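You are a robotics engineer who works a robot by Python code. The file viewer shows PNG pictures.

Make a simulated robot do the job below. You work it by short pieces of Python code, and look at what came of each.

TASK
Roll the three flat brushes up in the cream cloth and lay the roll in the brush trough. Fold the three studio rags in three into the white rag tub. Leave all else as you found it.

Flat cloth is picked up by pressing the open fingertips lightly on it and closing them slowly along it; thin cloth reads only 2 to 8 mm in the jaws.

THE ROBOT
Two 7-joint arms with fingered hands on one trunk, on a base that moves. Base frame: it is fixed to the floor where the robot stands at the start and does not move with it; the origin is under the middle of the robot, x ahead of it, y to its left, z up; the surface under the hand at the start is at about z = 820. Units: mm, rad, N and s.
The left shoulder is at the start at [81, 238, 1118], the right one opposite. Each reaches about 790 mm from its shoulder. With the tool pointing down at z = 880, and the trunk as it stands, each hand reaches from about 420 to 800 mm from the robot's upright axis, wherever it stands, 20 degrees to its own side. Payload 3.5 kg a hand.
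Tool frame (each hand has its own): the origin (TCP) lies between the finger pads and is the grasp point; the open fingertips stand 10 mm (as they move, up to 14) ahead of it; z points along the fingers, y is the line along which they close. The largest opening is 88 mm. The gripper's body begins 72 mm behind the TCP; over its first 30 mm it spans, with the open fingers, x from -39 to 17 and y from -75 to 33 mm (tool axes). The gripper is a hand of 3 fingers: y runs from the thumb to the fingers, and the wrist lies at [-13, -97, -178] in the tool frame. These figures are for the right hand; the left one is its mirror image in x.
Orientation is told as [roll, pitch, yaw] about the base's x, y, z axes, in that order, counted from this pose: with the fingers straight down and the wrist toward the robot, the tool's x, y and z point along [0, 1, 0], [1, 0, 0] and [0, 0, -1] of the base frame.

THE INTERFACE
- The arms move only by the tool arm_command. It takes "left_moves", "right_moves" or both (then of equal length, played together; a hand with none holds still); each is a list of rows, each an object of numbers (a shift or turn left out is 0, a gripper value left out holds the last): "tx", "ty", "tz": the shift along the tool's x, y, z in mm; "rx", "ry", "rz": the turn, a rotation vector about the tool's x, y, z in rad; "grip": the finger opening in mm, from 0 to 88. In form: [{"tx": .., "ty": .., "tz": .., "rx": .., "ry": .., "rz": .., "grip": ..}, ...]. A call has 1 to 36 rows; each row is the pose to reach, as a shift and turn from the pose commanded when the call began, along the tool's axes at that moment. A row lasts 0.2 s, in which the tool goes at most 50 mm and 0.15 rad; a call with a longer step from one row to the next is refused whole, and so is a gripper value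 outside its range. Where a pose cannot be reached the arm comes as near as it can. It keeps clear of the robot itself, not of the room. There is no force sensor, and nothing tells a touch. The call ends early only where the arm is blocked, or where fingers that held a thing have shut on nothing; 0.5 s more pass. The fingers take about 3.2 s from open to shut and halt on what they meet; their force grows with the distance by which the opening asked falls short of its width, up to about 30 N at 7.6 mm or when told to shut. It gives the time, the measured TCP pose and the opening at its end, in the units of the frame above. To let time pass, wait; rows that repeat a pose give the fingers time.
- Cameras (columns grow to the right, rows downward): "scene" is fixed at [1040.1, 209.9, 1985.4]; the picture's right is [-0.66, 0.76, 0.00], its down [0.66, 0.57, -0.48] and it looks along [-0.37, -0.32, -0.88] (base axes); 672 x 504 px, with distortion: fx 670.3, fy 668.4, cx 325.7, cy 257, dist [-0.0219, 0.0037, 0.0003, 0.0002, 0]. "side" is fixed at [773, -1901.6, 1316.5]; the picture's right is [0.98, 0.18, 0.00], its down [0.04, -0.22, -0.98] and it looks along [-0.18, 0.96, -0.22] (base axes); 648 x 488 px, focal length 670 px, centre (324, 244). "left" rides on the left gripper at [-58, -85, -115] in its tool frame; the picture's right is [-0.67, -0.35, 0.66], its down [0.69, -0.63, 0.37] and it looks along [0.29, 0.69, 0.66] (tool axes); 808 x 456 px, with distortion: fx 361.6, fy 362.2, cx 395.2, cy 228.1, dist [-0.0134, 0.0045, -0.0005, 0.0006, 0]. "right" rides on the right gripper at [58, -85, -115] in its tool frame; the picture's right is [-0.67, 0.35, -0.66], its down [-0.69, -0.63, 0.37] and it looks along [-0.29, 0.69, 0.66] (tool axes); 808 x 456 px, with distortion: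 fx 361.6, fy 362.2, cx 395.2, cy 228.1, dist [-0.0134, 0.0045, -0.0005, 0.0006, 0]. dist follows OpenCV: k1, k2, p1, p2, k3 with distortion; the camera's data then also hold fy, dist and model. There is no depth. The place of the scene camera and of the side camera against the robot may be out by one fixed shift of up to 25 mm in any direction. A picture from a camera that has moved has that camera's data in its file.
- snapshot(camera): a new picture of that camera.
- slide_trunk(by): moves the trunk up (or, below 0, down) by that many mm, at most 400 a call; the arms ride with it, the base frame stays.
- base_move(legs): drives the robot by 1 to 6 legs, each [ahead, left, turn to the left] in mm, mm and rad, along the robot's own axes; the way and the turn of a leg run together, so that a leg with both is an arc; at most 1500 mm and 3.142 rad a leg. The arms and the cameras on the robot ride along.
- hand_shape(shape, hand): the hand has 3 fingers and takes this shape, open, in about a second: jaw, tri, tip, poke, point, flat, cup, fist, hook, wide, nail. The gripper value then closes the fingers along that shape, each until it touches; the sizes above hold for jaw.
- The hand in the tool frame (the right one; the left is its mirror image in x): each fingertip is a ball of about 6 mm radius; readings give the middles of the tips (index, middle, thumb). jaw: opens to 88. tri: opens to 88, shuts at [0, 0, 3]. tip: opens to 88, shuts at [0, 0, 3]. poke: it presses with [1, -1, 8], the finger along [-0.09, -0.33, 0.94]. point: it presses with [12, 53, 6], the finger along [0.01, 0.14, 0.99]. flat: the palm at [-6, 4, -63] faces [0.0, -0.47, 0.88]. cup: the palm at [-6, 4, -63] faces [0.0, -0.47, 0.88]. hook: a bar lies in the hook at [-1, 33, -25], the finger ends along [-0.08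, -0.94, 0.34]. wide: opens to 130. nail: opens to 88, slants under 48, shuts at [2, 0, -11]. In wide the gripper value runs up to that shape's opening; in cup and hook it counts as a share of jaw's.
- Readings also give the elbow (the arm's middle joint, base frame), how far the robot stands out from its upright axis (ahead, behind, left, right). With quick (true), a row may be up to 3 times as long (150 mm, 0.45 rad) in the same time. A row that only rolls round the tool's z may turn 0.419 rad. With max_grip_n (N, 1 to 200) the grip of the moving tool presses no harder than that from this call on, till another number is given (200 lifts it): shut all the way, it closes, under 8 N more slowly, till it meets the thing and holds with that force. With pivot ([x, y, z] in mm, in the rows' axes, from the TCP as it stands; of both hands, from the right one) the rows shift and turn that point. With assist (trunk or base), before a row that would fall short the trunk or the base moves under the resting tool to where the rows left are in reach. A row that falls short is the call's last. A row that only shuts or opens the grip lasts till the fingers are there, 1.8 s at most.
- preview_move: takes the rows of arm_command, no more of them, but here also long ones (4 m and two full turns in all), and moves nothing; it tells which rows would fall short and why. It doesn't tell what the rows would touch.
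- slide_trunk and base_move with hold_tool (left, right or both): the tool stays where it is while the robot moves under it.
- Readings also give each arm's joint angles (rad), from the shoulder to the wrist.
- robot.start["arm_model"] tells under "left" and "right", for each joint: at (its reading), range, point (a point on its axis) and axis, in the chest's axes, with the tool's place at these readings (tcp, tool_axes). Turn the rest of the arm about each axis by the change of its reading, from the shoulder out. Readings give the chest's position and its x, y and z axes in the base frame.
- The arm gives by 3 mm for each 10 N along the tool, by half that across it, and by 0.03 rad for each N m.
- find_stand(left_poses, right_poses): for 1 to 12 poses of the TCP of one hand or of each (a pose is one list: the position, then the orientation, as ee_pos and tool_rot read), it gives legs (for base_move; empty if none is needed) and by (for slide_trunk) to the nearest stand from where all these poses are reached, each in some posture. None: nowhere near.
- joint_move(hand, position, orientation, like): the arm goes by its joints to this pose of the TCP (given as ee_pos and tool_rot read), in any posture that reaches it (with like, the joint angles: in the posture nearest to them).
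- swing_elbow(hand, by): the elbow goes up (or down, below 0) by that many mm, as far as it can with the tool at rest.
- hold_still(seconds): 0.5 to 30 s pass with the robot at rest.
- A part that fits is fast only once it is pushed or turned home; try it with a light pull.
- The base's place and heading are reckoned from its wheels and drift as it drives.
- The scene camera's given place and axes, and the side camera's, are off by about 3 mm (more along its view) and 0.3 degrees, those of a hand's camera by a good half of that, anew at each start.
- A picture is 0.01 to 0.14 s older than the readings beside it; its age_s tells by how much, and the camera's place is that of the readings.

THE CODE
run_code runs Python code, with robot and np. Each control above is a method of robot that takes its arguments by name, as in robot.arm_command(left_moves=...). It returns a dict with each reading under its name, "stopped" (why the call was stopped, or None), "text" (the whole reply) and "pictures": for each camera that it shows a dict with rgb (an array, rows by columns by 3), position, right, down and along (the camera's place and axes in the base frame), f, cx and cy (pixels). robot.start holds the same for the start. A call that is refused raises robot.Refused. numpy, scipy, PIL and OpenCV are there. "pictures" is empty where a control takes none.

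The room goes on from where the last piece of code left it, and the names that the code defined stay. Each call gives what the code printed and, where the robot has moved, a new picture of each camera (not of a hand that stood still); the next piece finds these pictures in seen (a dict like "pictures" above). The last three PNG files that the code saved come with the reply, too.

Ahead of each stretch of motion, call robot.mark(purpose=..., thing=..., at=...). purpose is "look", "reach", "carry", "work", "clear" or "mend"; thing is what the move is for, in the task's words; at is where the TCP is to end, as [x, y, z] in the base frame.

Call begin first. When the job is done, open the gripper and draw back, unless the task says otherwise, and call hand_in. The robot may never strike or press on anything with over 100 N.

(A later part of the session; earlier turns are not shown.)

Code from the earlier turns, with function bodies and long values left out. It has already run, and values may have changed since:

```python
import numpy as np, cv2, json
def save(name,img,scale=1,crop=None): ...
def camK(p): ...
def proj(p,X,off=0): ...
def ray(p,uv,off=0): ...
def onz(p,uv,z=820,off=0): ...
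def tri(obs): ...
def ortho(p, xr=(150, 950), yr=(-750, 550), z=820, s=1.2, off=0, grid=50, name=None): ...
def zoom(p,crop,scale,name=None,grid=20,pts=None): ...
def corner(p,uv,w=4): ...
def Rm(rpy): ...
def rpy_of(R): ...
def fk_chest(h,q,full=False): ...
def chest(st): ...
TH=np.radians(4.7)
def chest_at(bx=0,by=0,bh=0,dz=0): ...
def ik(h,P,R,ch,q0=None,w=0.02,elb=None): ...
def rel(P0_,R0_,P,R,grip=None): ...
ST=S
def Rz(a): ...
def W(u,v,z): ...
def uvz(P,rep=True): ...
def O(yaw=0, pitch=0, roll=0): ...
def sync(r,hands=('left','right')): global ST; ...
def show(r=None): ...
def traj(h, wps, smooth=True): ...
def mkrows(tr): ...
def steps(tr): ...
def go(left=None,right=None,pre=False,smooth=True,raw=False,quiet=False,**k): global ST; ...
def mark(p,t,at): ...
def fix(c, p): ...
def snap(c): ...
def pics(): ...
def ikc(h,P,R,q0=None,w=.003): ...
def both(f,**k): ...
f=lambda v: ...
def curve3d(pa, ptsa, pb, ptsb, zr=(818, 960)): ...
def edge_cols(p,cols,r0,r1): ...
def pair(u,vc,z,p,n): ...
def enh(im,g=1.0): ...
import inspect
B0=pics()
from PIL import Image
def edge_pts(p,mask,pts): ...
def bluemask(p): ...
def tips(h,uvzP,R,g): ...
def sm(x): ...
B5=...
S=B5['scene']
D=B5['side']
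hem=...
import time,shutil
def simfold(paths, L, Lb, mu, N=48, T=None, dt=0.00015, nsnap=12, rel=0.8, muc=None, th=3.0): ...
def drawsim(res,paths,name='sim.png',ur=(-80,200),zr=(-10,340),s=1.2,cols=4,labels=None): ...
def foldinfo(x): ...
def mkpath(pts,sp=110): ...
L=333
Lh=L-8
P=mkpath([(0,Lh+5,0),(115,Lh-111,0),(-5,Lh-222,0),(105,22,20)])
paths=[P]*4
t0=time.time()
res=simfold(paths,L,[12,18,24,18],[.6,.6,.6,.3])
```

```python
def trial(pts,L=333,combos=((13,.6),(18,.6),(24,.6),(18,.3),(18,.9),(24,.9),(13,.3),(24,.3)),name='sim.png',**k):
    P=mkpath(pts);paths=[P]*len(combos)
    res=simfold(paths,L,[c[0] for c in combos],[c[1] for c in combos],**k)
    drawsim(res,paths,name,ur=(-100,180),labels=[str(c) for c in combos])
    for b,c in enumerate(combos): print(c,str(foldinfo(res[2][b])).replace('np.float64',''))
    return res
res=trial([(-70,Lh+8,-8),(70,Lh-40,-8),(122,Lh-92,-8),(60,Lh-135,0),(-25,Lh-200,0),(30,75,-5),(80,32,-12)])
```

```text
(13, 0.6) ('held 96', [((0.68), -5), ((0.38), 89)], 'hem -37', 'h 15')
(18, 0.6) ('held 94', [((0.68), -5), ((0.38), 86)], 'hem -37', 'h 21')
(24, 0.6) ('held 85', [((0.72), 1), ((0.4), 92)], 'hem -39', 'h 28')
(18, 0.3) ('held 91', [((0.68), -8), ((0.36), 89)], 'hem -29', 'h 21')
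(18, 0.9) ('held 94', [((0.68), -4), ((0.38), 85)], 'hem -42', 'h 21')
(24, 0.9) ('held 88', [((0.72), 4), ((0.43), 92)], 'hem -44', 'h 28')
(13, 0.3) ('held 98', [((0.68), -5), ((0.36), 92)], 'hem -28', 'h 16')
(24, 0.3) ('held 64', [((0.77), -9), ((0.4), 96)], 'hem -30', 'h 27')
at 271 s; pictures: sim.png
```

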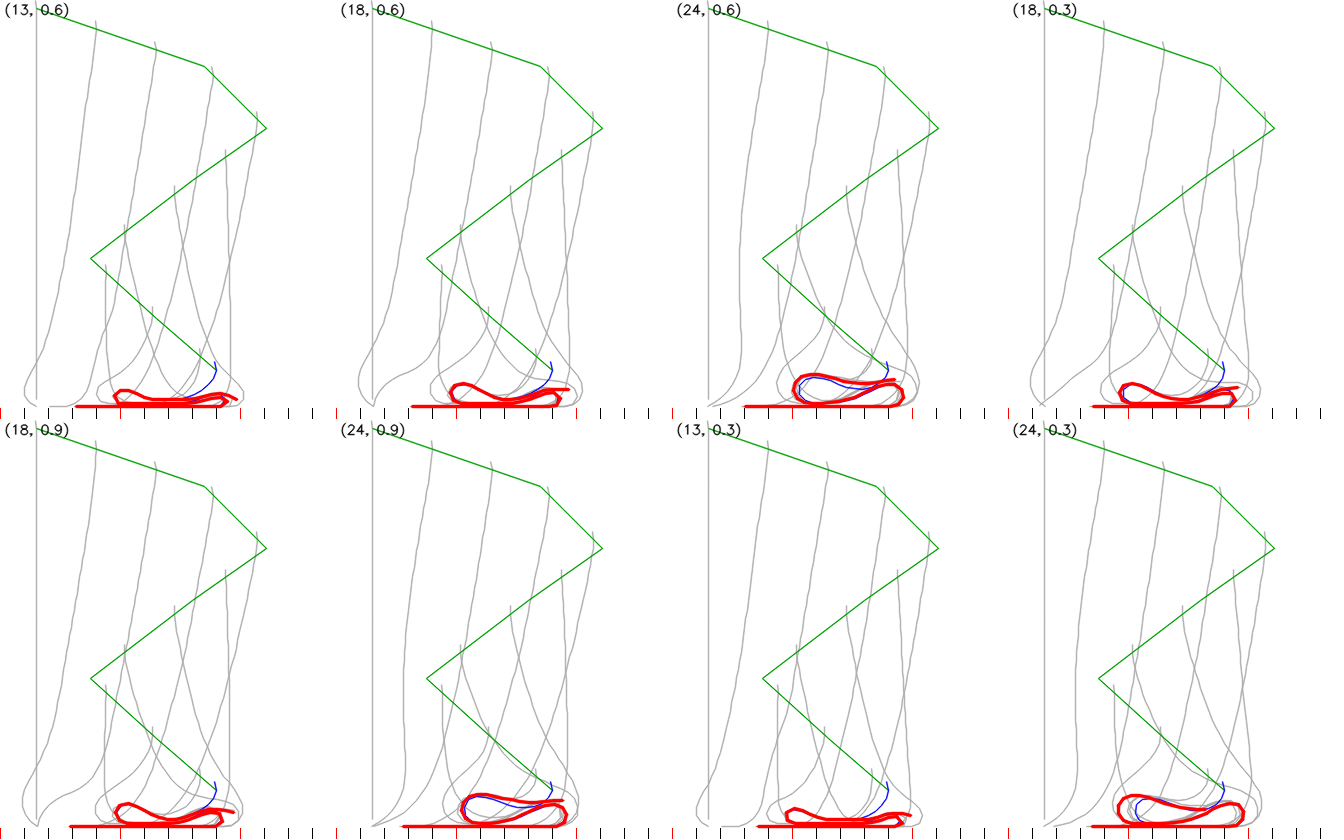

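```python
src=inspect.getsource(simfold).replace('m*12*v','m*5*v');exec(src)
res=trial([(-50,Lh+8,-8),(90,Lh-35,-8),(142,Lh-76,-8),(142,Lh-77,-8),(70,Lh-125,0),(-25,Lh-188,0),(-25,Lh-189,0),(35,80,-5),(88,32,-12)])
```

```text
(13, 0.6) ('held 102', [((0.66), -9), ((0.3), 104)], 'hem 7', 'h 14')
(18, 0.6) ('held 101', [((0.64), -9), ((0.3), 100)], 'hem 7', 'h 20')
(24, 0.6) ('held 70', [((0.68), -26), ((0.28), 95)], 'hem 6', 'h 22')
(18, 0.3) ('held 99', [((0.64), -12), ((0.26), 104)], 'hem 20', 'h 18')
(18, 0.9) ('held 101', [((0.64), -8), ((0.3), 97)], 'hem -1', 'h 21')
(24, 0.9) ('held 89', [((0.66), -15), ((0.3), 93)], 'hem -2', 'h 26')
(13, 0.3) ('held 105', [((0.64), -9), ((0.28), 109)], 'hem 20', 'h 14')
(24, 0.3) ('held 54', [((0.7), -36), ((0.26), 99)], 'hem 18', 'h 24')
at 271 s; pictures: sim.png
```

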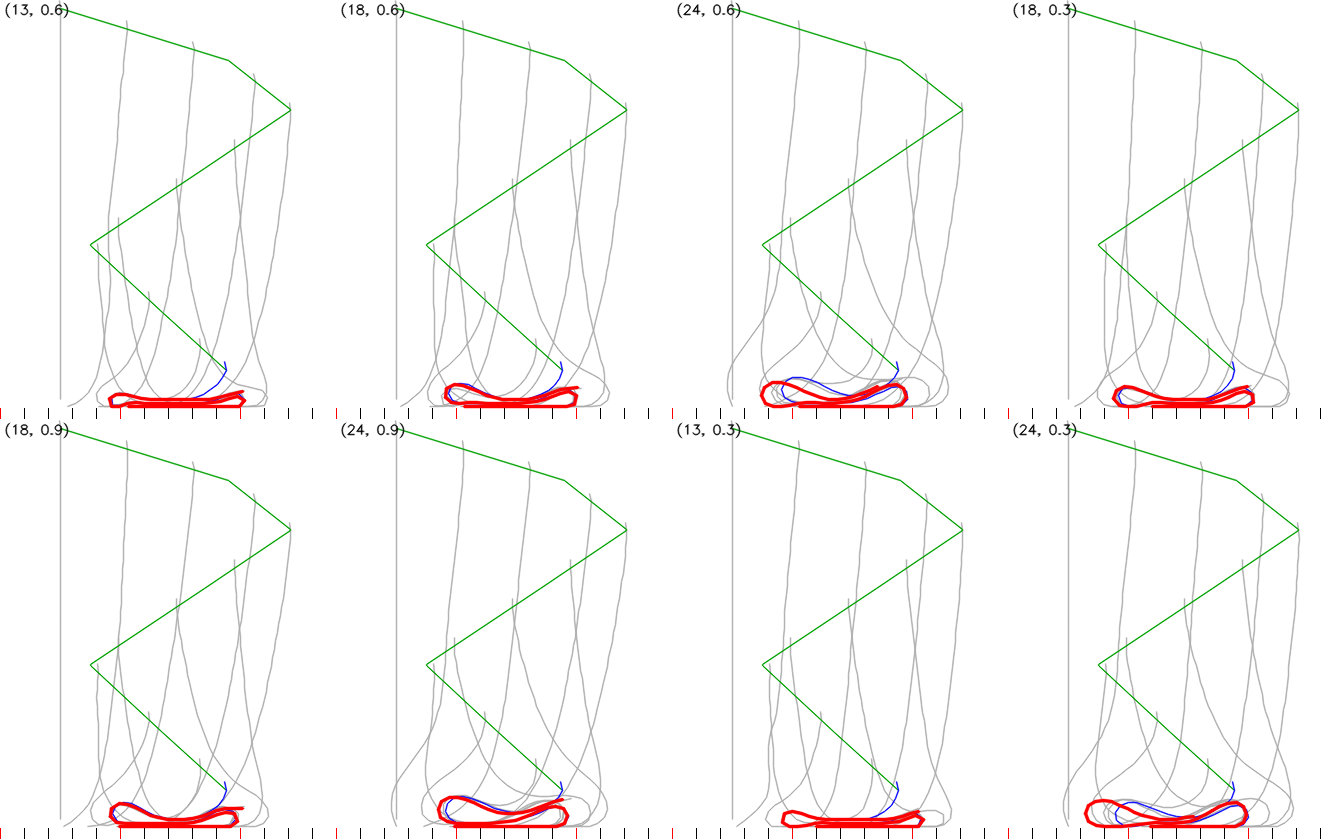

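```python
print(robot.start['arm_model']['left'])
bx,by,bh=ST['robot x, y, heading'];bu,bv,_=uvz([bx,by,0]);print(bu,bv,bh,TH)
np.set_printoptions(precision=2,suppress=True,linewidth=160)
def chk(base,pts,vc=97,half=93):
    for (u,z,pit) in pts:
        o=[]
        for h,s in(('left',1),('right',-1)):
            q,e,el=ikc(h,W(u-base[0]+bu,vc+s*half-base[1]+bv,z),O(0,pit,0));o.append((q,e,el+[base[0]-bu,base[1]-bv,0]))
        print((u,z,pit),o[0],o[1][1:])
u0=350;zf=824
ptsC=[(u0+50,zf+Lh+8,0),(u0-90,zf+Lh-40,0),(u0-138,zf+Lh-86,0),(u0+18,zf+Lh-196,0),(u0-35,zf+80,8),(u0-72,zf+32,15)]
for b in (-130,-200,-240):
    print('base',b);chk((b,97),ptsC)
```

```text
{'at': [1.01473, -0.02897, 0.01204, 1.90154, 1.16169, -2.87264, 1.50378], 'range': [[-1.15192, 2.96706], [-0.40143, 2.56563], [-2.56563, 2.56563], [0.03491, 2.51327], [-2.86234, 2.86234], [-2.86234, 2.86234], [-3.00197, 3.00197]], 'point': [[36.1, 174.4, 0.5], [53.0, 239.0, 9.5], [125.8, 224.4, -42.0], [310.9, 183.4, -138.6], [359.7, 160.9, -59.1], [406.0, 127.3, 126.7], [446.4, 127.4, 89.4]], 'axis': [[0.0008, -0.9557, -0.2943], [0.525, -0.2501, 0.8135], [-0.8057, 0.162, 0.5698], [-0.2679, -0.9575, -0.1066], [-0.2381, 0.173, -0.9557], [-0.9531, -0.0601, -0.2968], [-0.7356, -0.0025, 0.6774]], 'slides': [False, False, False, False, False, False, False], 'tcp': [533.3, 115.0, -30.8], 'tool_axes': [[-0.0025, 1.0, 0.001], [0.9837, 0.0023, 0.1798], [0.1798, 0.0015, -0.9837]]}
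-118.67282179822338 -313.329732656266 0.075 0.08203047484373349
base -130
(400, 1157, 0) (array([ 2.04,  1.  , -1.28,  1.76,  1.99, -1.81,  1.8 ]), 0.0, array([ 190.67,  461.33, 1280.  ])) (0.0, array([ 189.67, -264.67, 1271.  ]))
(260, 1109, 0) (array([ 2.12,  1.13, -1.29,  2.33,  2.1 , -1.88,  2.29]), 0.0, array([ 162.67,  490.33, 1297.  ])) (0.0, array([ 165.67, -295.67, 1280.  ]))
(212, 1063, 0) (array([ 1.65,  0.86, -0.84,  2.48,  2.5 , -2.68,  2.97]), 8.6, array([ 224.67,  458.33, 1180.  ])) (10.4, array([ 219.67, -262.67, 1172.  ]))
(368, 953, 0) (array([ 1.63,  0.96, -1.38,  2.08,  1.46, -1.68,  2.08]), 0.0, array([ 213.67,  482.33, 1169.  ])) (0.0, array([ 207.67, -286.67, 1167.  ]))
(315, 904, 8) (array([ 1.56,  0.94, -1.43,  2.17,  1.49, -1.69,  2.17]), 0.0, array([ 214.67,  483.33, 1148.  ])) (0.0, array([ 207.67, -288.67, 1148.  ]))
(278, 856, 15) (array([ 1.47,  0.9 , -1.47,  2.18,  1.48, -1.66,  2.19]), 0.0, array([ 214.67,  481.33, 1119.  ])) (0.0, array([ 207.67, -287.67, 1119.  ]))
base -200
(400, 1157, 0) (array([ 1.98,  0.87, -1.24,  1.44,  1.9 , -1.77,  1.57]), 0.0, array([ 144.67,  430.33, 1260.  ])) (0.0, array([ 143.67, -232.67, 1252.  ]))
(260, 1109, 0) (array([ 2.05,  1.09, -1.33,  2.11,  1.97, -1.79,  2.06]), 0.0, array([ 106.67,  484.33, 1281.  ])) (0.0, array([ 104.67, -289.67, 1273.  ]))
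(212, 1063, 0) (array([ 2.  ,  1.09, -1.35,  2.33,  1.9 , -1.82,  2.29]), 0.0, array([ 110.67,  488.33, 1269.  ])) (0.0, array([ 116.67, -295.67, 1236.  ]))
(368, 953, 0) (array([ 1.62,  0.88, -1.35,  1.79,  1.43, -1.54,  1.83]), 0.0, array([ 153.67,  463.33, 1159.  ])) (0.0, array([ 148.67, -267.67, 1157.  ]))
(315, 904, 8) (array([ 1.55,  0.89, -1.39,  1.89,  1.48, -1.57,  1.91]), 0.0, array([ 150.67,  470.33, 1141.  ])) (0.0, array([ 145.67, -274.67, 1140.  ]))
(278, 856, 15) (array([ 1.48,  0.86, -1.43,  1.92,  1.5 , -1.55,  1.93]), 0.0, array([ 149.67,  471.33, 1117.  ])) (0.0, array([ 143.67, -274.67, 1117.  ]))
base -240
(400, 1157, 0) (array([ 1.97,  0.77, -1.23,  1.21,  1.85, -1.72,  1.42]), 0.0, array([ 115.67,  404.33, 1252.  ])) (0.0, array([ 114.67, -205.67, 1245.  ]))
(260, 1109, 0) (array([ 1.99,  1.04, -1.31,  1.96,  1.91, -1.77,  1.94]), 0.0, array([  79.67,  477.33, 1266.  ])) (0.0, array([  76.67, -281.67, 1258.  ]))
(212, 1063, 0) (array([ 1.95,  1.08, -1.36,  2.2 ,  1.84, -1.77,  2.15]), 0.0, array([  76.67,  487.33, 1258.  ])) (0.0, array([  72.67, -292.67, 1249.  ]))
(368, 953, 0) (array([ 1.62,  0.82, -1.35,  1.6 ,  1.43, -1.46,  1.68]), 0.0, array([ 121.67,  447.33, 1155.  ])) (0.0, array([ 116.67, -249.67, 1153.  ]))
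(315, 904, 8) (array([ 1.56,  0.83, -1.38,  1.72,  1.49, -1.5 ,  1.76]), 0.0, array([ 117.67,  457.33, 1137.  ])) (0.0, array([ 111.67, -260.67, 1135.  ]))
(278, 856, 15) (array([ 1.49,  0.82, -1.42,  1.75,  1.52, -1.49,  1.78]), 0.0, array([ 115.67,  458.33, 1115.  ])) (0.0, array([ 109.67, -262.67, 1113.  ]))
at 271 s; pictures: none, as the robot has not moved
```

```python
print(onz(B0['scene'],[(1140/2,235/2),(1215/2,282/2),(1228/2,298/2),(680/2,5/2),(790/2,52/2)],0))
im=ortho(S,(-900,400),(-900,900),0,0.6,grid=100,name='z.png')
Image.fromarray(S['rgb']).resize((1344,1008)).save('s.png')
```

```text
[[ -888.68  -115.65     0.  ]
 [ -868.27    50.24    -0.  ]
 [ -847.53    86.11    -0.  ]
 [ -888.1  -1205.21     0.  ]
 [ -907.47  -934.31     0.  ]]
at 271 s; pictures: z.png, s.png
```

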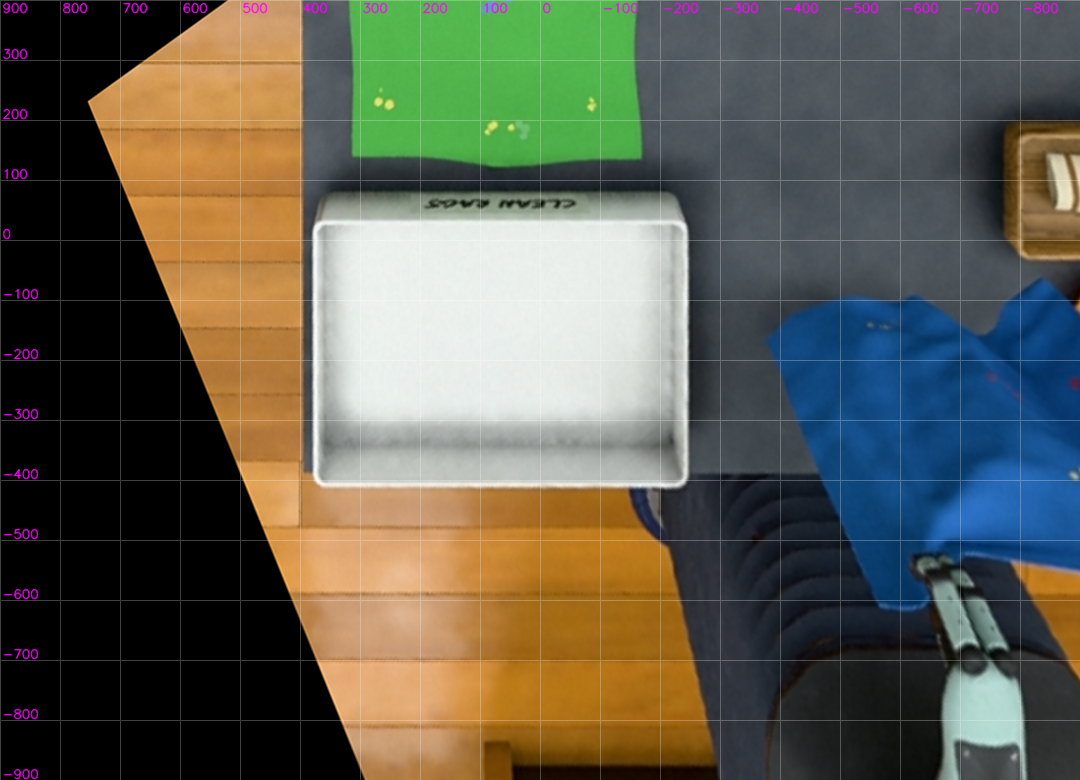

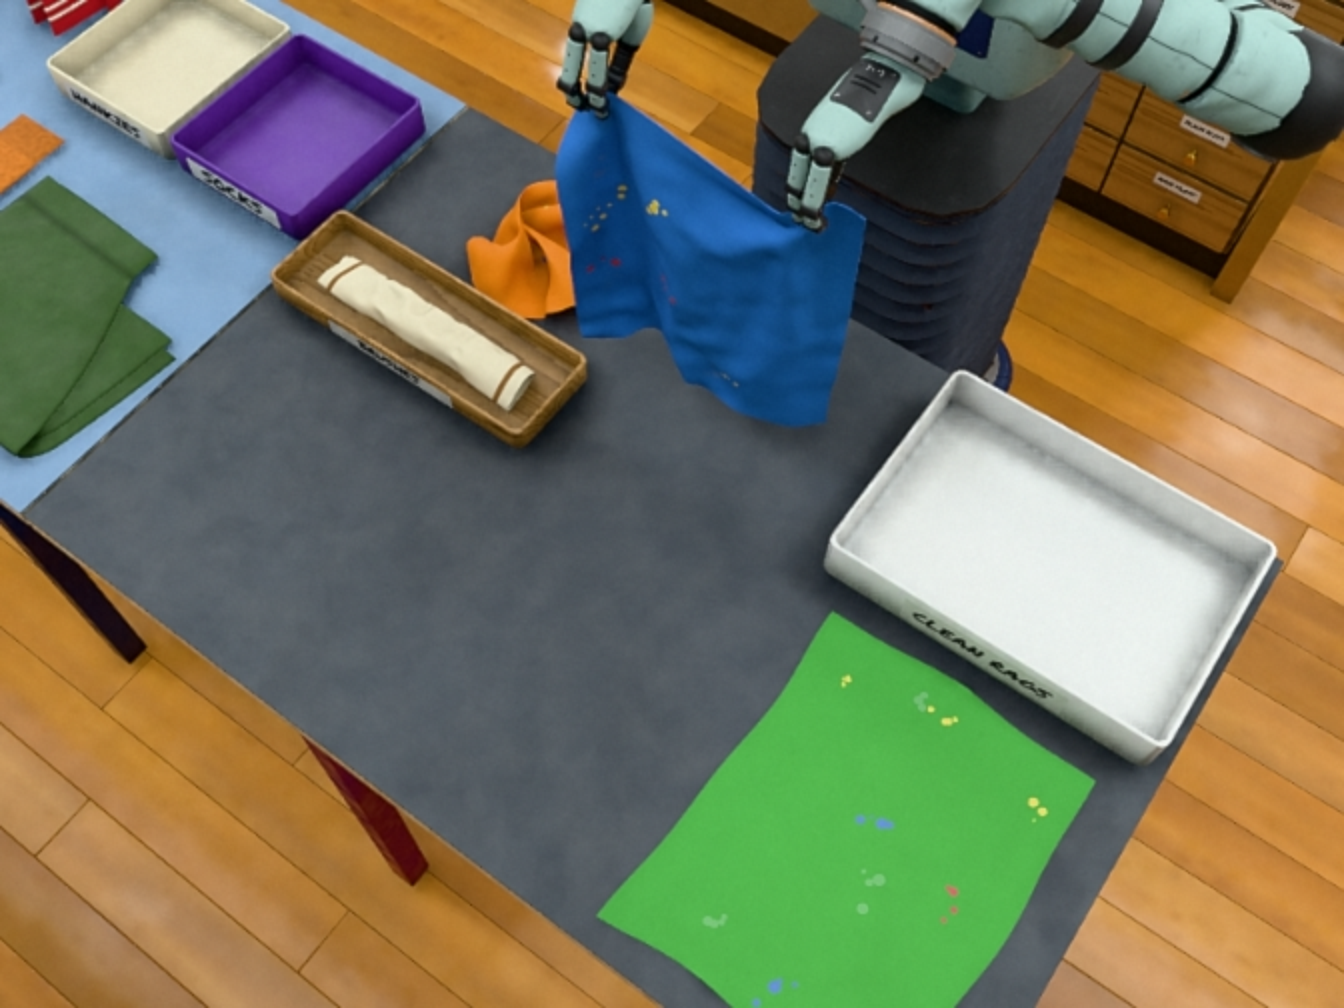

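```python
mark('carry','blue rag',W(379,240,1255))
r=robot.base_move(legs=[[-73,400,0]]);sync(r);show(r);print(r['robot x, y, heading'])
B6={c:snap(c) for c in('scene','left','right','side')}
Image.fromarray(B6['scene']['rgb']).resize((1344,1008)).save('s.png')
```

```text
t 274.0 stopped None
left uvz [ 378.23  238.71 1254.7 ] rpy [ -0.   -11.97  -0.17] w 0.0 err [0. 0. 0.] elb [ 106.  476. 1295.] q [2.087, 1.119, -1.166, 1.637, 1.904, -1.812, 1.569]
right uvz [ 377.89   49.   1254.6 ] rpy [  0.   -12.09  -0.17] w 4.4 err [0. 0. 0.] elb [ 135. -210. 1307.] q [2.162, 0.796, -1.18, 1.468, 1.873, -1.895, 1.737]
[-194.2, 66.2, 0.073]
at 275 s; pictures: scene, right, left, side, s.png
```

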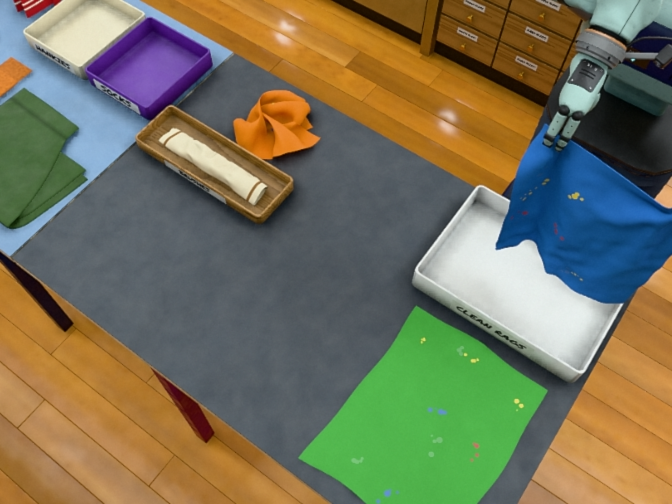

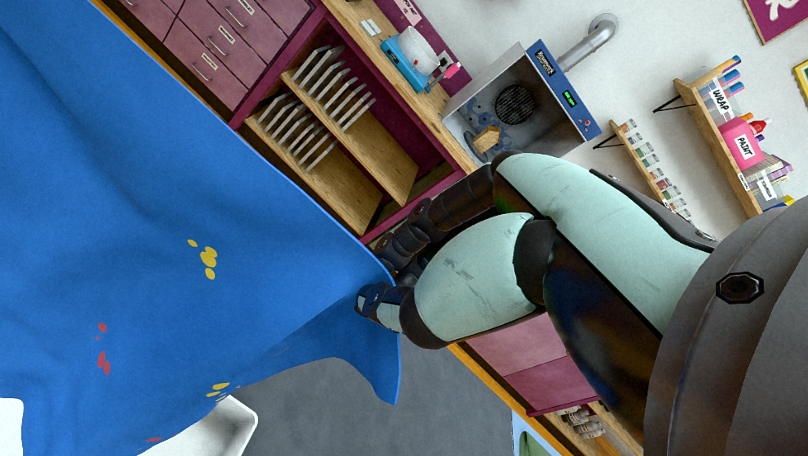

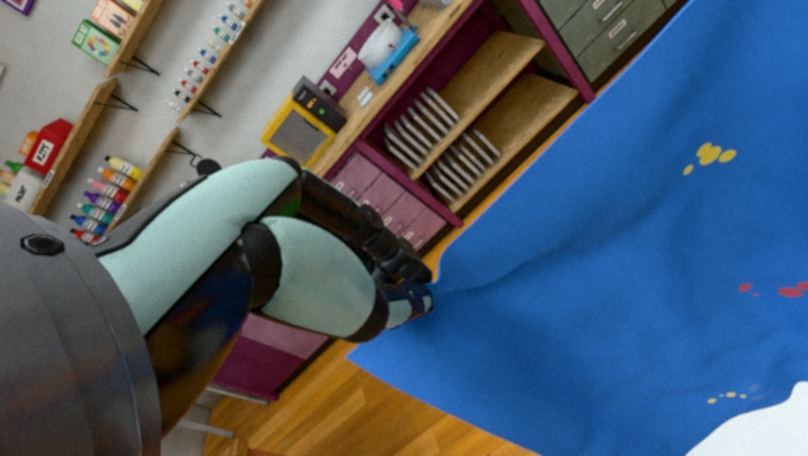

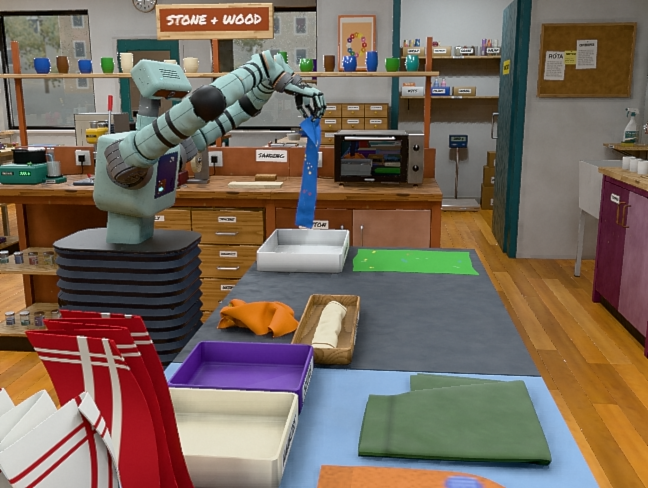

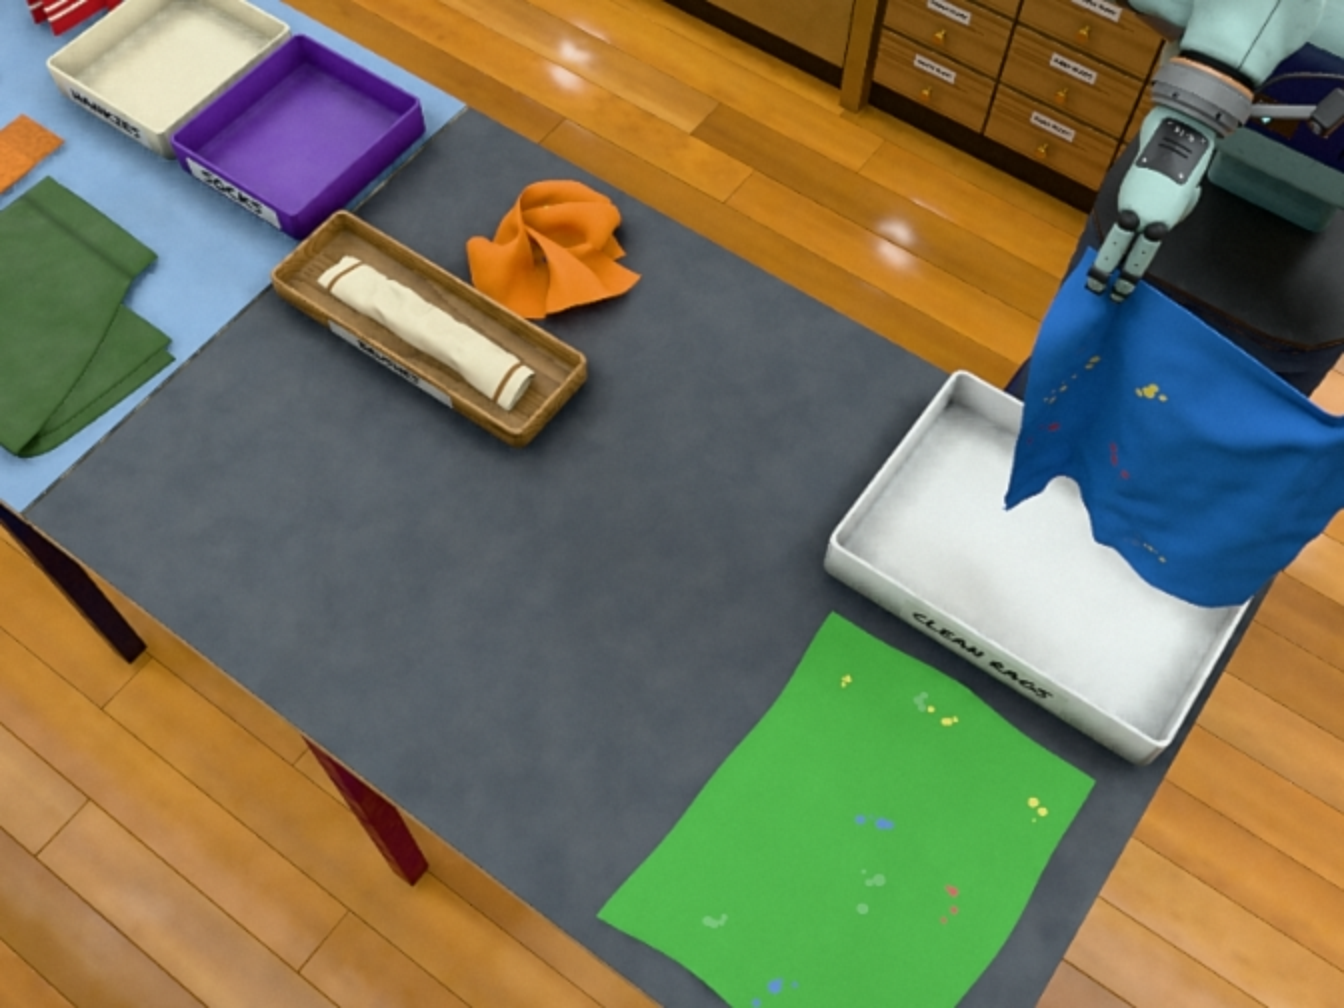

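```python
def blob(p,uv,w,f):
    x,y=map(int,uv);im=p['rgb'][y-w:y+w+1,x-w:x+w+1].astype(float);m=f(im);m=np.clip(m,0,None);Y,X=np.mgrid[y-w:y+w+1,x-w:x+w+1];return (X*m).sum()/m.sum(),(Y*m).sum()/m.sum()
yel=lambda im:(im[...,0]+im[...,1])/2-im[...,2]
for B,sc,l,r_ in((B5,(326,103),(712,152),(207,259)),(B6,(574.5,196),(709,154),(209,258))):
    X=tri([(B['left'],blob(B['left'],l,12,yel)),(B['right'],blob(B['right'],r_,12,yel))])[0]
    s=blob(B['scene'],sc,4,yel);print(X,s,onz(B['scene'],[s],X[2])[0]-X)
    T=np.array(ST['right_fingertips'])
rim=[[479,-75,879],[479,-50,879],[479,0,879],[450,-75,879],[420,-75,879],[470,-72,879]]
zoom(B6['right'],(160,370,300,456),7,'z.png',grid=10,pts=proj(B6['right'],rim))
Ft=uvz(np.array(ST['right_ee_pos'])+np.array(ST['right_fingertips'])@Rm(ST['right_tool_rot']).T)
zoom(B6['scene'],(520,100,600,170),10,'z2.png',grid=10,pts=proj(B6['scene'],Ft))
ortho(B6['scene'],(200,520),(-120,320),879,2.5,grid=20,name='z3.png');
```

```text
[ 465.89 -291.83 1180.58] (np.float64(326.39445961763556), np.float64(103.34412797502927)) [-5.99 -1.96  0.  ]
[ 394.05  106.83 1180.28] (np.float64(574.3236830648672), np.float64(195.13452329124945)) [-6.79 -2.77  0.  ]
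at 275 s; pictures: z.png, z2.png, z3.png
```

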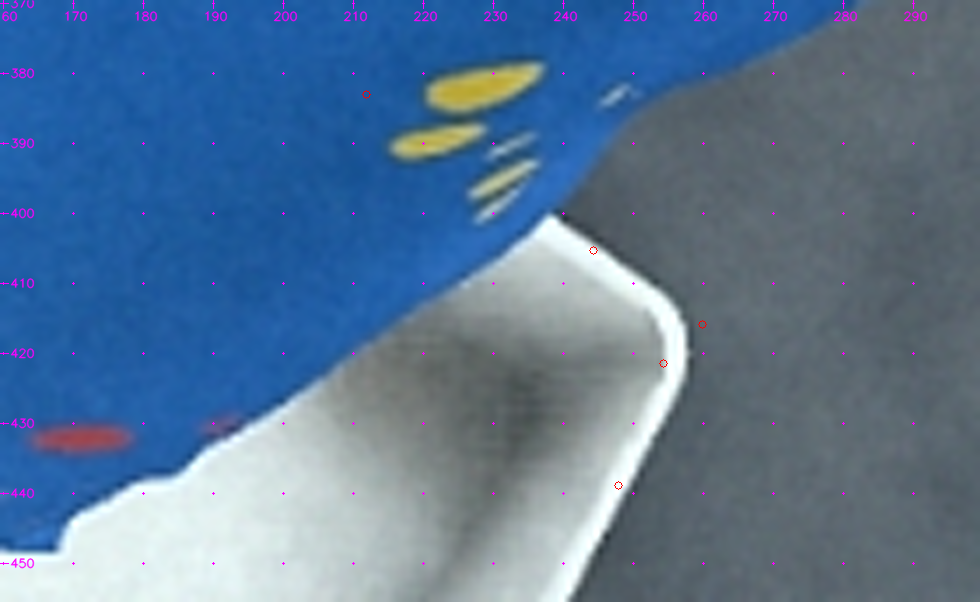

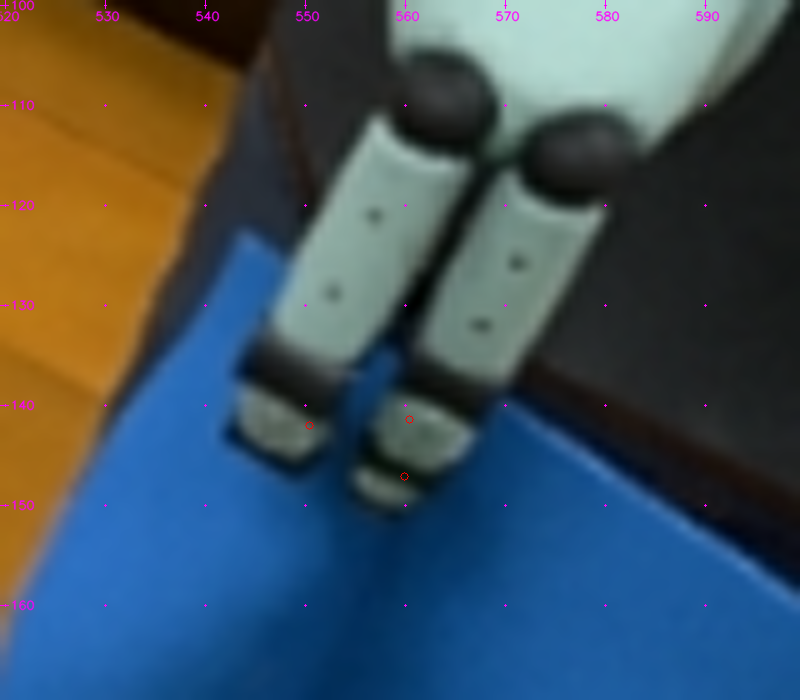

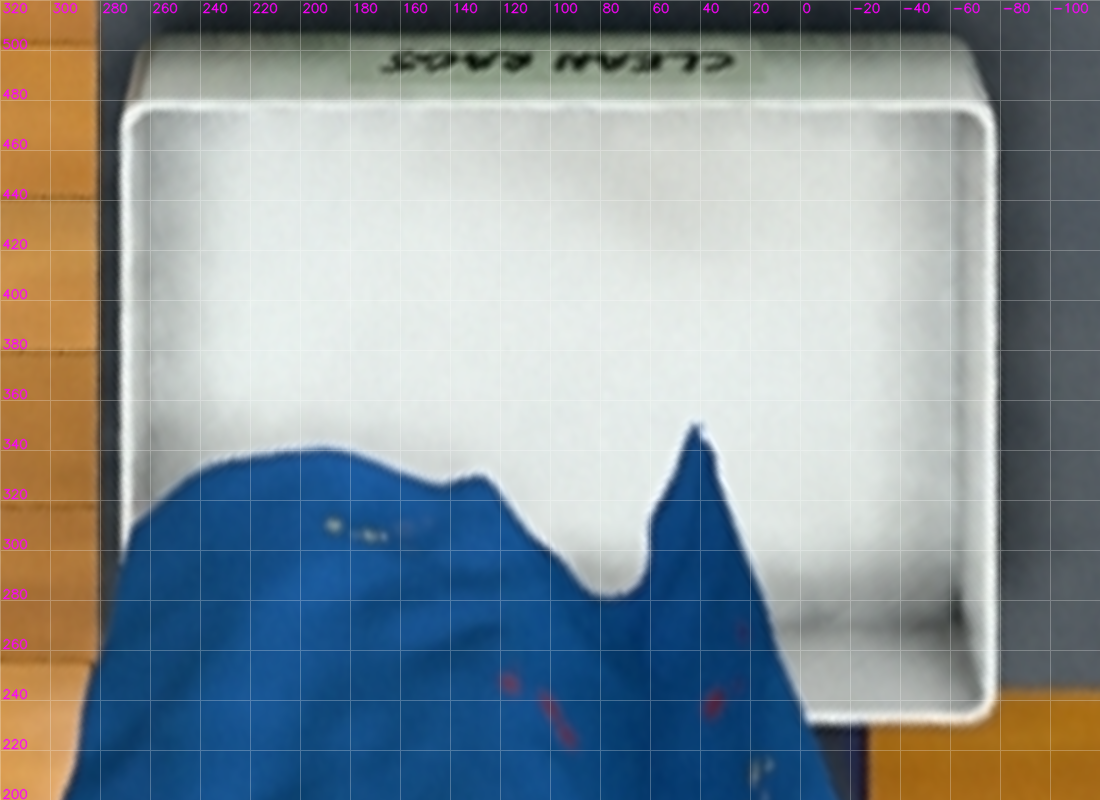

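```python
ortho(B6['scene'],(260,480),(-40,320),933,3,grid=20,name='z3.png')
zoom(B6['side'],(270,90,360,280),5,'z.png',grid=10)
print(tri([(B6['scene'],(502.5,255)),(B6['side'],(313,227))]))
```

```text
(array([384.26,  46.93, 931.48]), [0.8050393817017245, 0.8050393817018088])
at 275 s; pictures: z3.png, z.png
```

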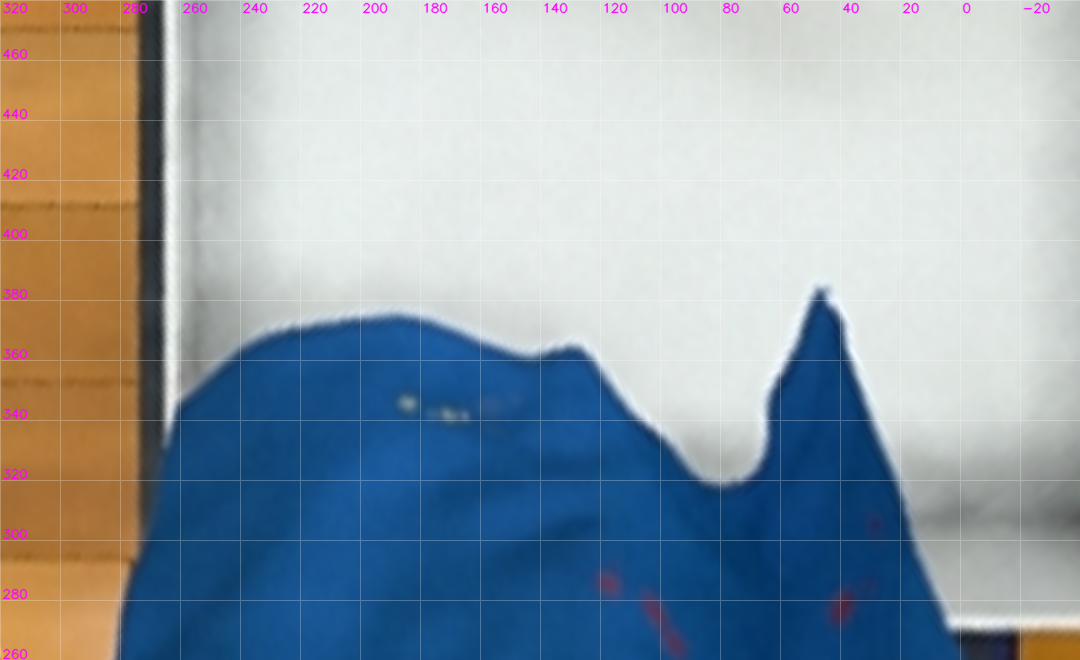

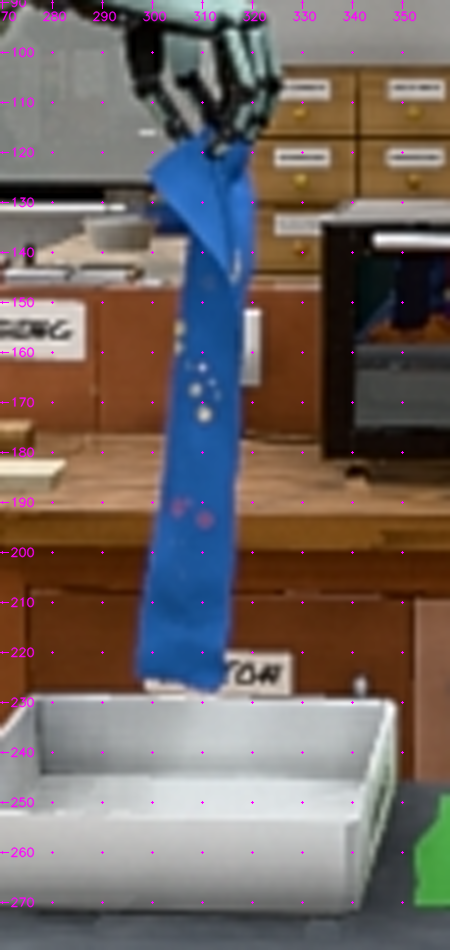

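```python
def both(pts,half=93.5,g=0):
    Lw=[(W(u,v+half,z),O(0,p,0),g,n) for u,v,z,p,n in pts];Rw=[(W(u,v-half,z),O(0,p,0),g,n) for u,v,z,p,n in pts]
    return dict(left=Lw,right=Rw)
zf=824;Lh=322.5;u0=355
st1=[(420,102,1222,-12,5),(455,86,zf+Lh+10,-12,6),(405,92,zf+Lh-8,-12,4),(335,98,zf+Lh-26,-12,4),(268,101,zf+Lh-45,-10,5)]
t=go(**both(st1),pre=True)
if 'every row' in t:
    mark('work','blue rag',W(268,194,zf+Lh-45))
    r=go(**both(st1),max_grip_n=9)
    B7={c:snap(c) for c in('scene','left','right','side')}
    ortho(B7['scene'],(200,520),(-120,320),825,2.5,grid=20,name='z3.png')
    zoom(B7['side'],(240,110,360,280),5,'z.png',grid=10)
```

```text
{'left': (24, 19.2, 0.007), 'right': (24, 19.2, 0.007)}
every row is in reach
t 282.9 stopped None
left uvz [ 268.57  193.64 1102.3 ] rpy [  0.11 -10.03   0.11] w 0.0 err [ 0.64 -0.81  0.8 ] elb [ 108.  491. 1271.] q [1.993, 1.159, -1.309, 2.285, 1.778, -1.831, 2.192]
right uvz [ 267.31    7.42 1101.6 ] rpy [ -0.11 -10.08  -0.17] w 4.4 err [-0.68 -0.13  0.1 ] elb [ 120. -292. 1269.] q [1.99, 1.051, -1.288, 2.239, 1.787, -1.887, 2.248]
at 283 s; pictures: scene, right, left, side, z3.png, z.png
```

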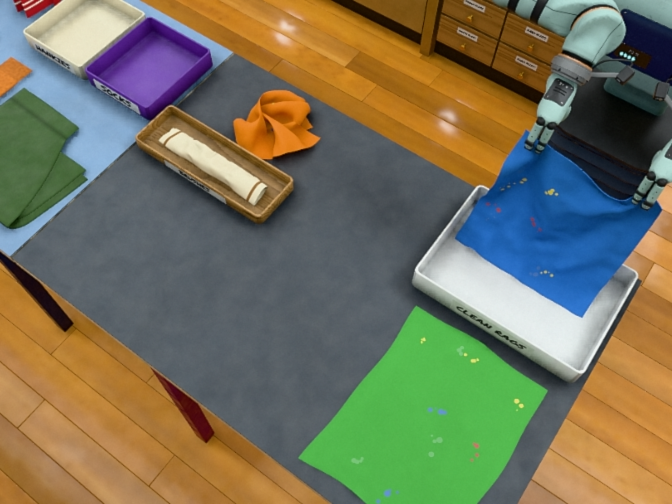

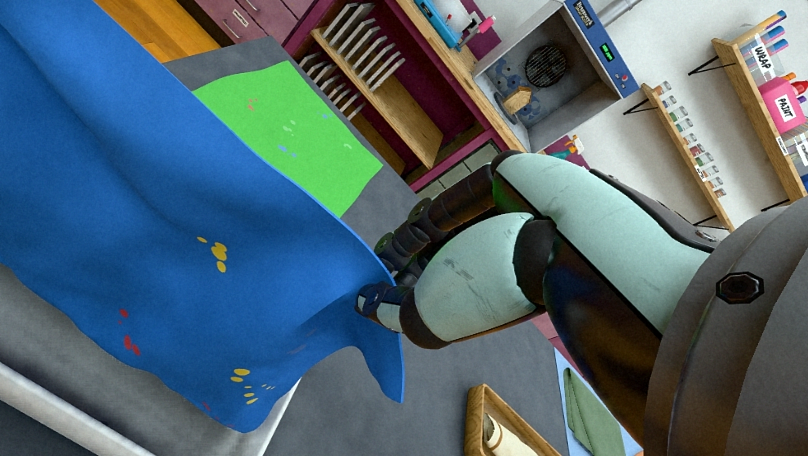

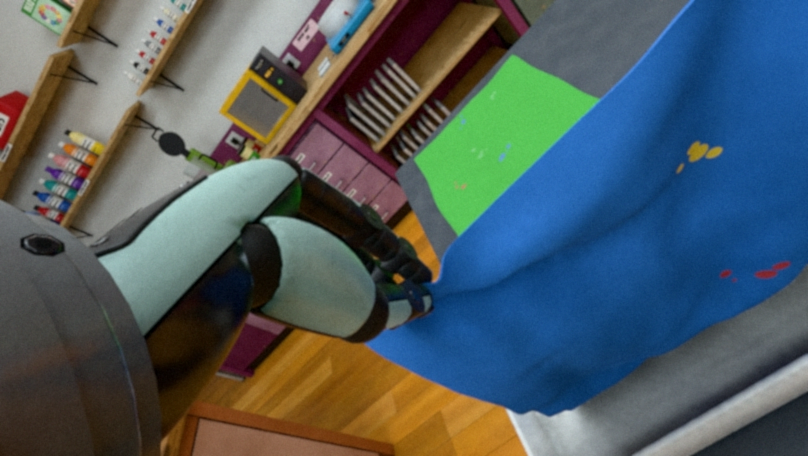

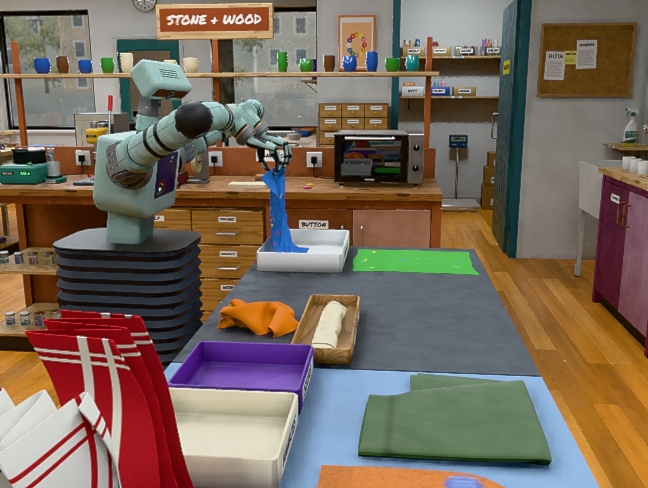

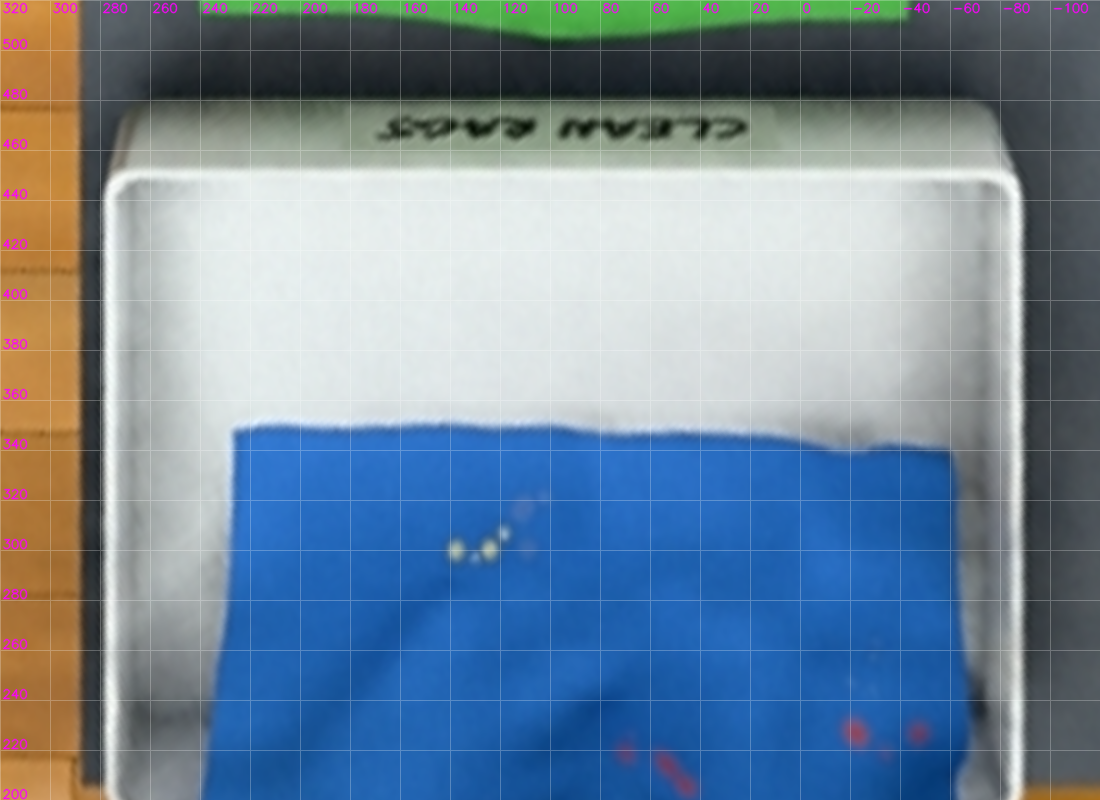

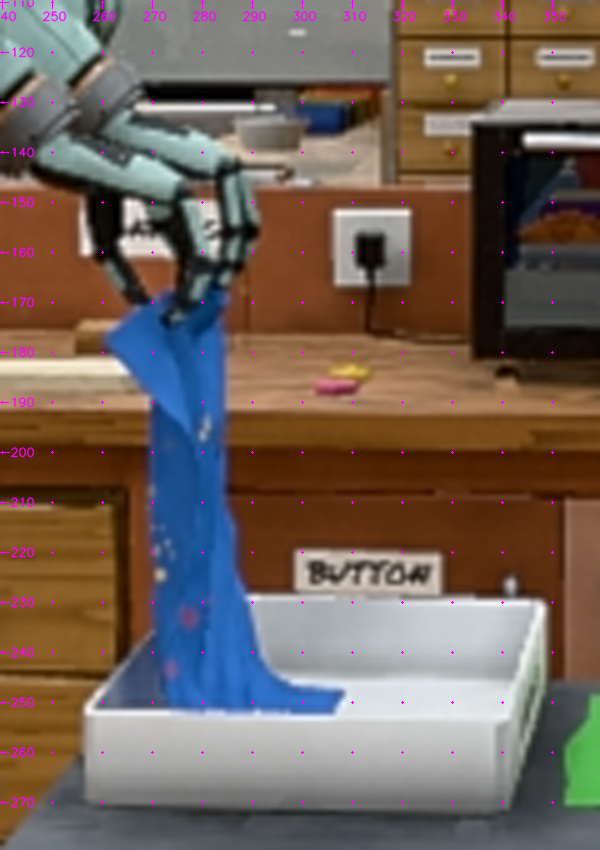

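```python
src=inspect.getsource(simfold) if False else src
src2=src.replace('muc=None,th=3.0','muc=None,th=3.0,wall=None').replace("        if it%40==0:","""        if wall is not None:
            cw=wall+2+1j*np.minimum(x.imag,53);qq=x-cw;dd=np.abs(qq)+1e-9;nw=qq/dd;vw=v*nw.conj()
            fw=np.maximum(0,(dd<5)*(kc*.5*(5-dd)-.3*vw.real));F+=(fw-1j*np.clip(vw.imag*m/dt*.5,-mu[:,None]*fw,mu[:,None]*fw))*nw
        if it%40==0:""")
exec(src2)
# x = 348-u
pre=[(-107,Lh+10,0),(-57,Lh-8,0),(13,Lh-26,0),(80,Lh-44.5,0),(80,Lh-45,0)]
combos=((13,.6),(18,.6),(24,.6),(18,.35),(18,.9),(24,.9),(13,.35),(22,.45))
P=mkpath(pre);r0=simfold([P]*8,331,[c[0] for c in combos],[c[1] for c in combos],rel=0.01,wall=113)
print([(c,round(r0[1][b][-1].real)) for b,c in enumerate(combos)])
res=trial(pre+[(120,Lh-84,0),(120,Lh-85,0),(60,Lh-130,0),(-20,Lh-194,0),(-20,Lh-195,0),(30,80,0),(74,34,-5)],L=331,combos=combos,wall=113)
```

```text
[((13, 0.6), -12), ((18, 0.6), -13), ((24, 0.6), -14), ((18, 0.35), -5), ((18, 0.9), -20), ((24, 0.9), -20), ((13, 0.35), -3), ((22, 0.45), -9)]
(13, 0.6) ('held 95', [((0.68), -7), ((0.34), 98)], 'hem -10', 'h 16')
(18, 0.6) ('held 89', [((0.68), -10), ((0.34), 94)], 'hem -12', 'h 20')
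(24, 0.6) ('held 71', [((0.7), -20), ((0.32), 90)], 'hem -13', 'h 26')
(18, 0.35) ('held 90', [((0.66), -10), ((0.32), 96)], 'hem -7', 'h 21')
(18, 0.9) ('held 90', [((0.68), -10), ((0.34), 92)], 'hem -18', 'h 20')
(24, 0.9) ('held 77', [((0.7), -15), ((0.34), 89)], 'hem -19', 'h 26')
(13, 0.35) ('held 96', [((0.66), -8), ((0.32), 102)], 'hem -2', 'h 16')
(22, 0.45) ('held 76', [((0.68), -18), ((0.32), 92)], 'hem -9', 'h 23')
at 283 s; pictures: sim.png
```

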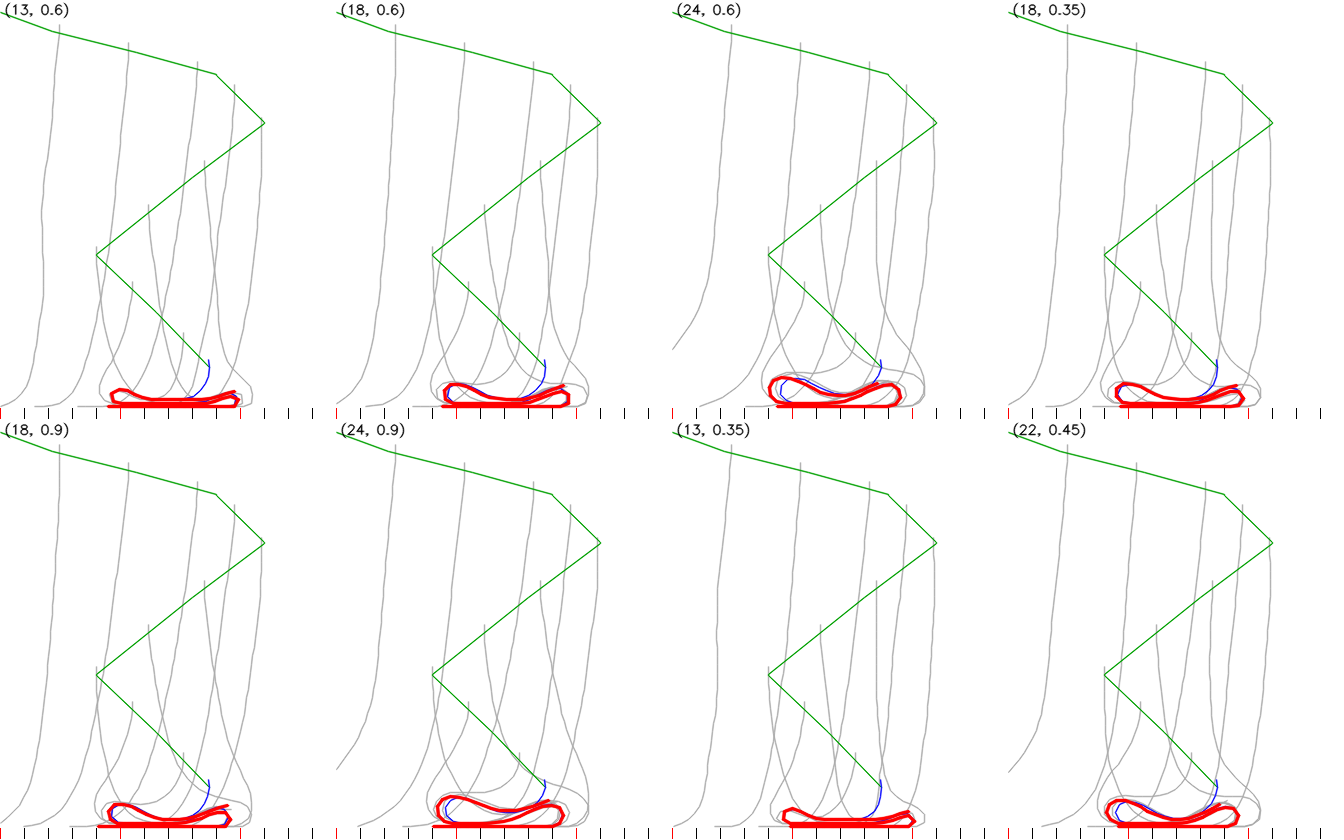

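```python
st2=[(228,94,zf+Lh-86,-8,5),(288,91,zf+Lh-132,0,5),(365,91,zf+Lh-196,5,6)]
t=go(**both(st2),pre=True)
if 'every row' in t:
    mark('work','blue rag',W(365,185,zf+Lh-196))
    r=go(**both(st2),max_grip_n=9)
    B8={c:snap(c) for c in('scene','left','right','side')}
    ortho(B8['scene'],(200,520),(-120,320),825,2.5,grid=20,name='z3.png')
    zoom(B8['side'],(240,150,360,280),5,'z.png',grid=10)
```

```text
{'left': (16, 18.5, 0.028), 'right': (16, 18.5, 0.028)}
every row is in reach
t 286.7 stopped None
left uvz [365.73 183.05 950.8 ] rpy [0.23 5.1  0.11] w 0.0 err [ 0.85 -1.39  0.3 ] elb [ 161.  455. 1171.] q [1.651, 0.908, -1.375, 1.799, 1.55, -1.55, 1.808]
right uvz [365.05  -2.22 950.4 ] rpy [-0.17  4.98 -0.23] w 4.4 err [ 0.02  0.28 -0.1 ] elb [ 159. -274. 1163.] q [1.63, 0.871, -1.339, 1.78, 1.545, -1.581, 1.803]
at 287 s; pictures: scene, right, left, side, z3.png, z.png
```

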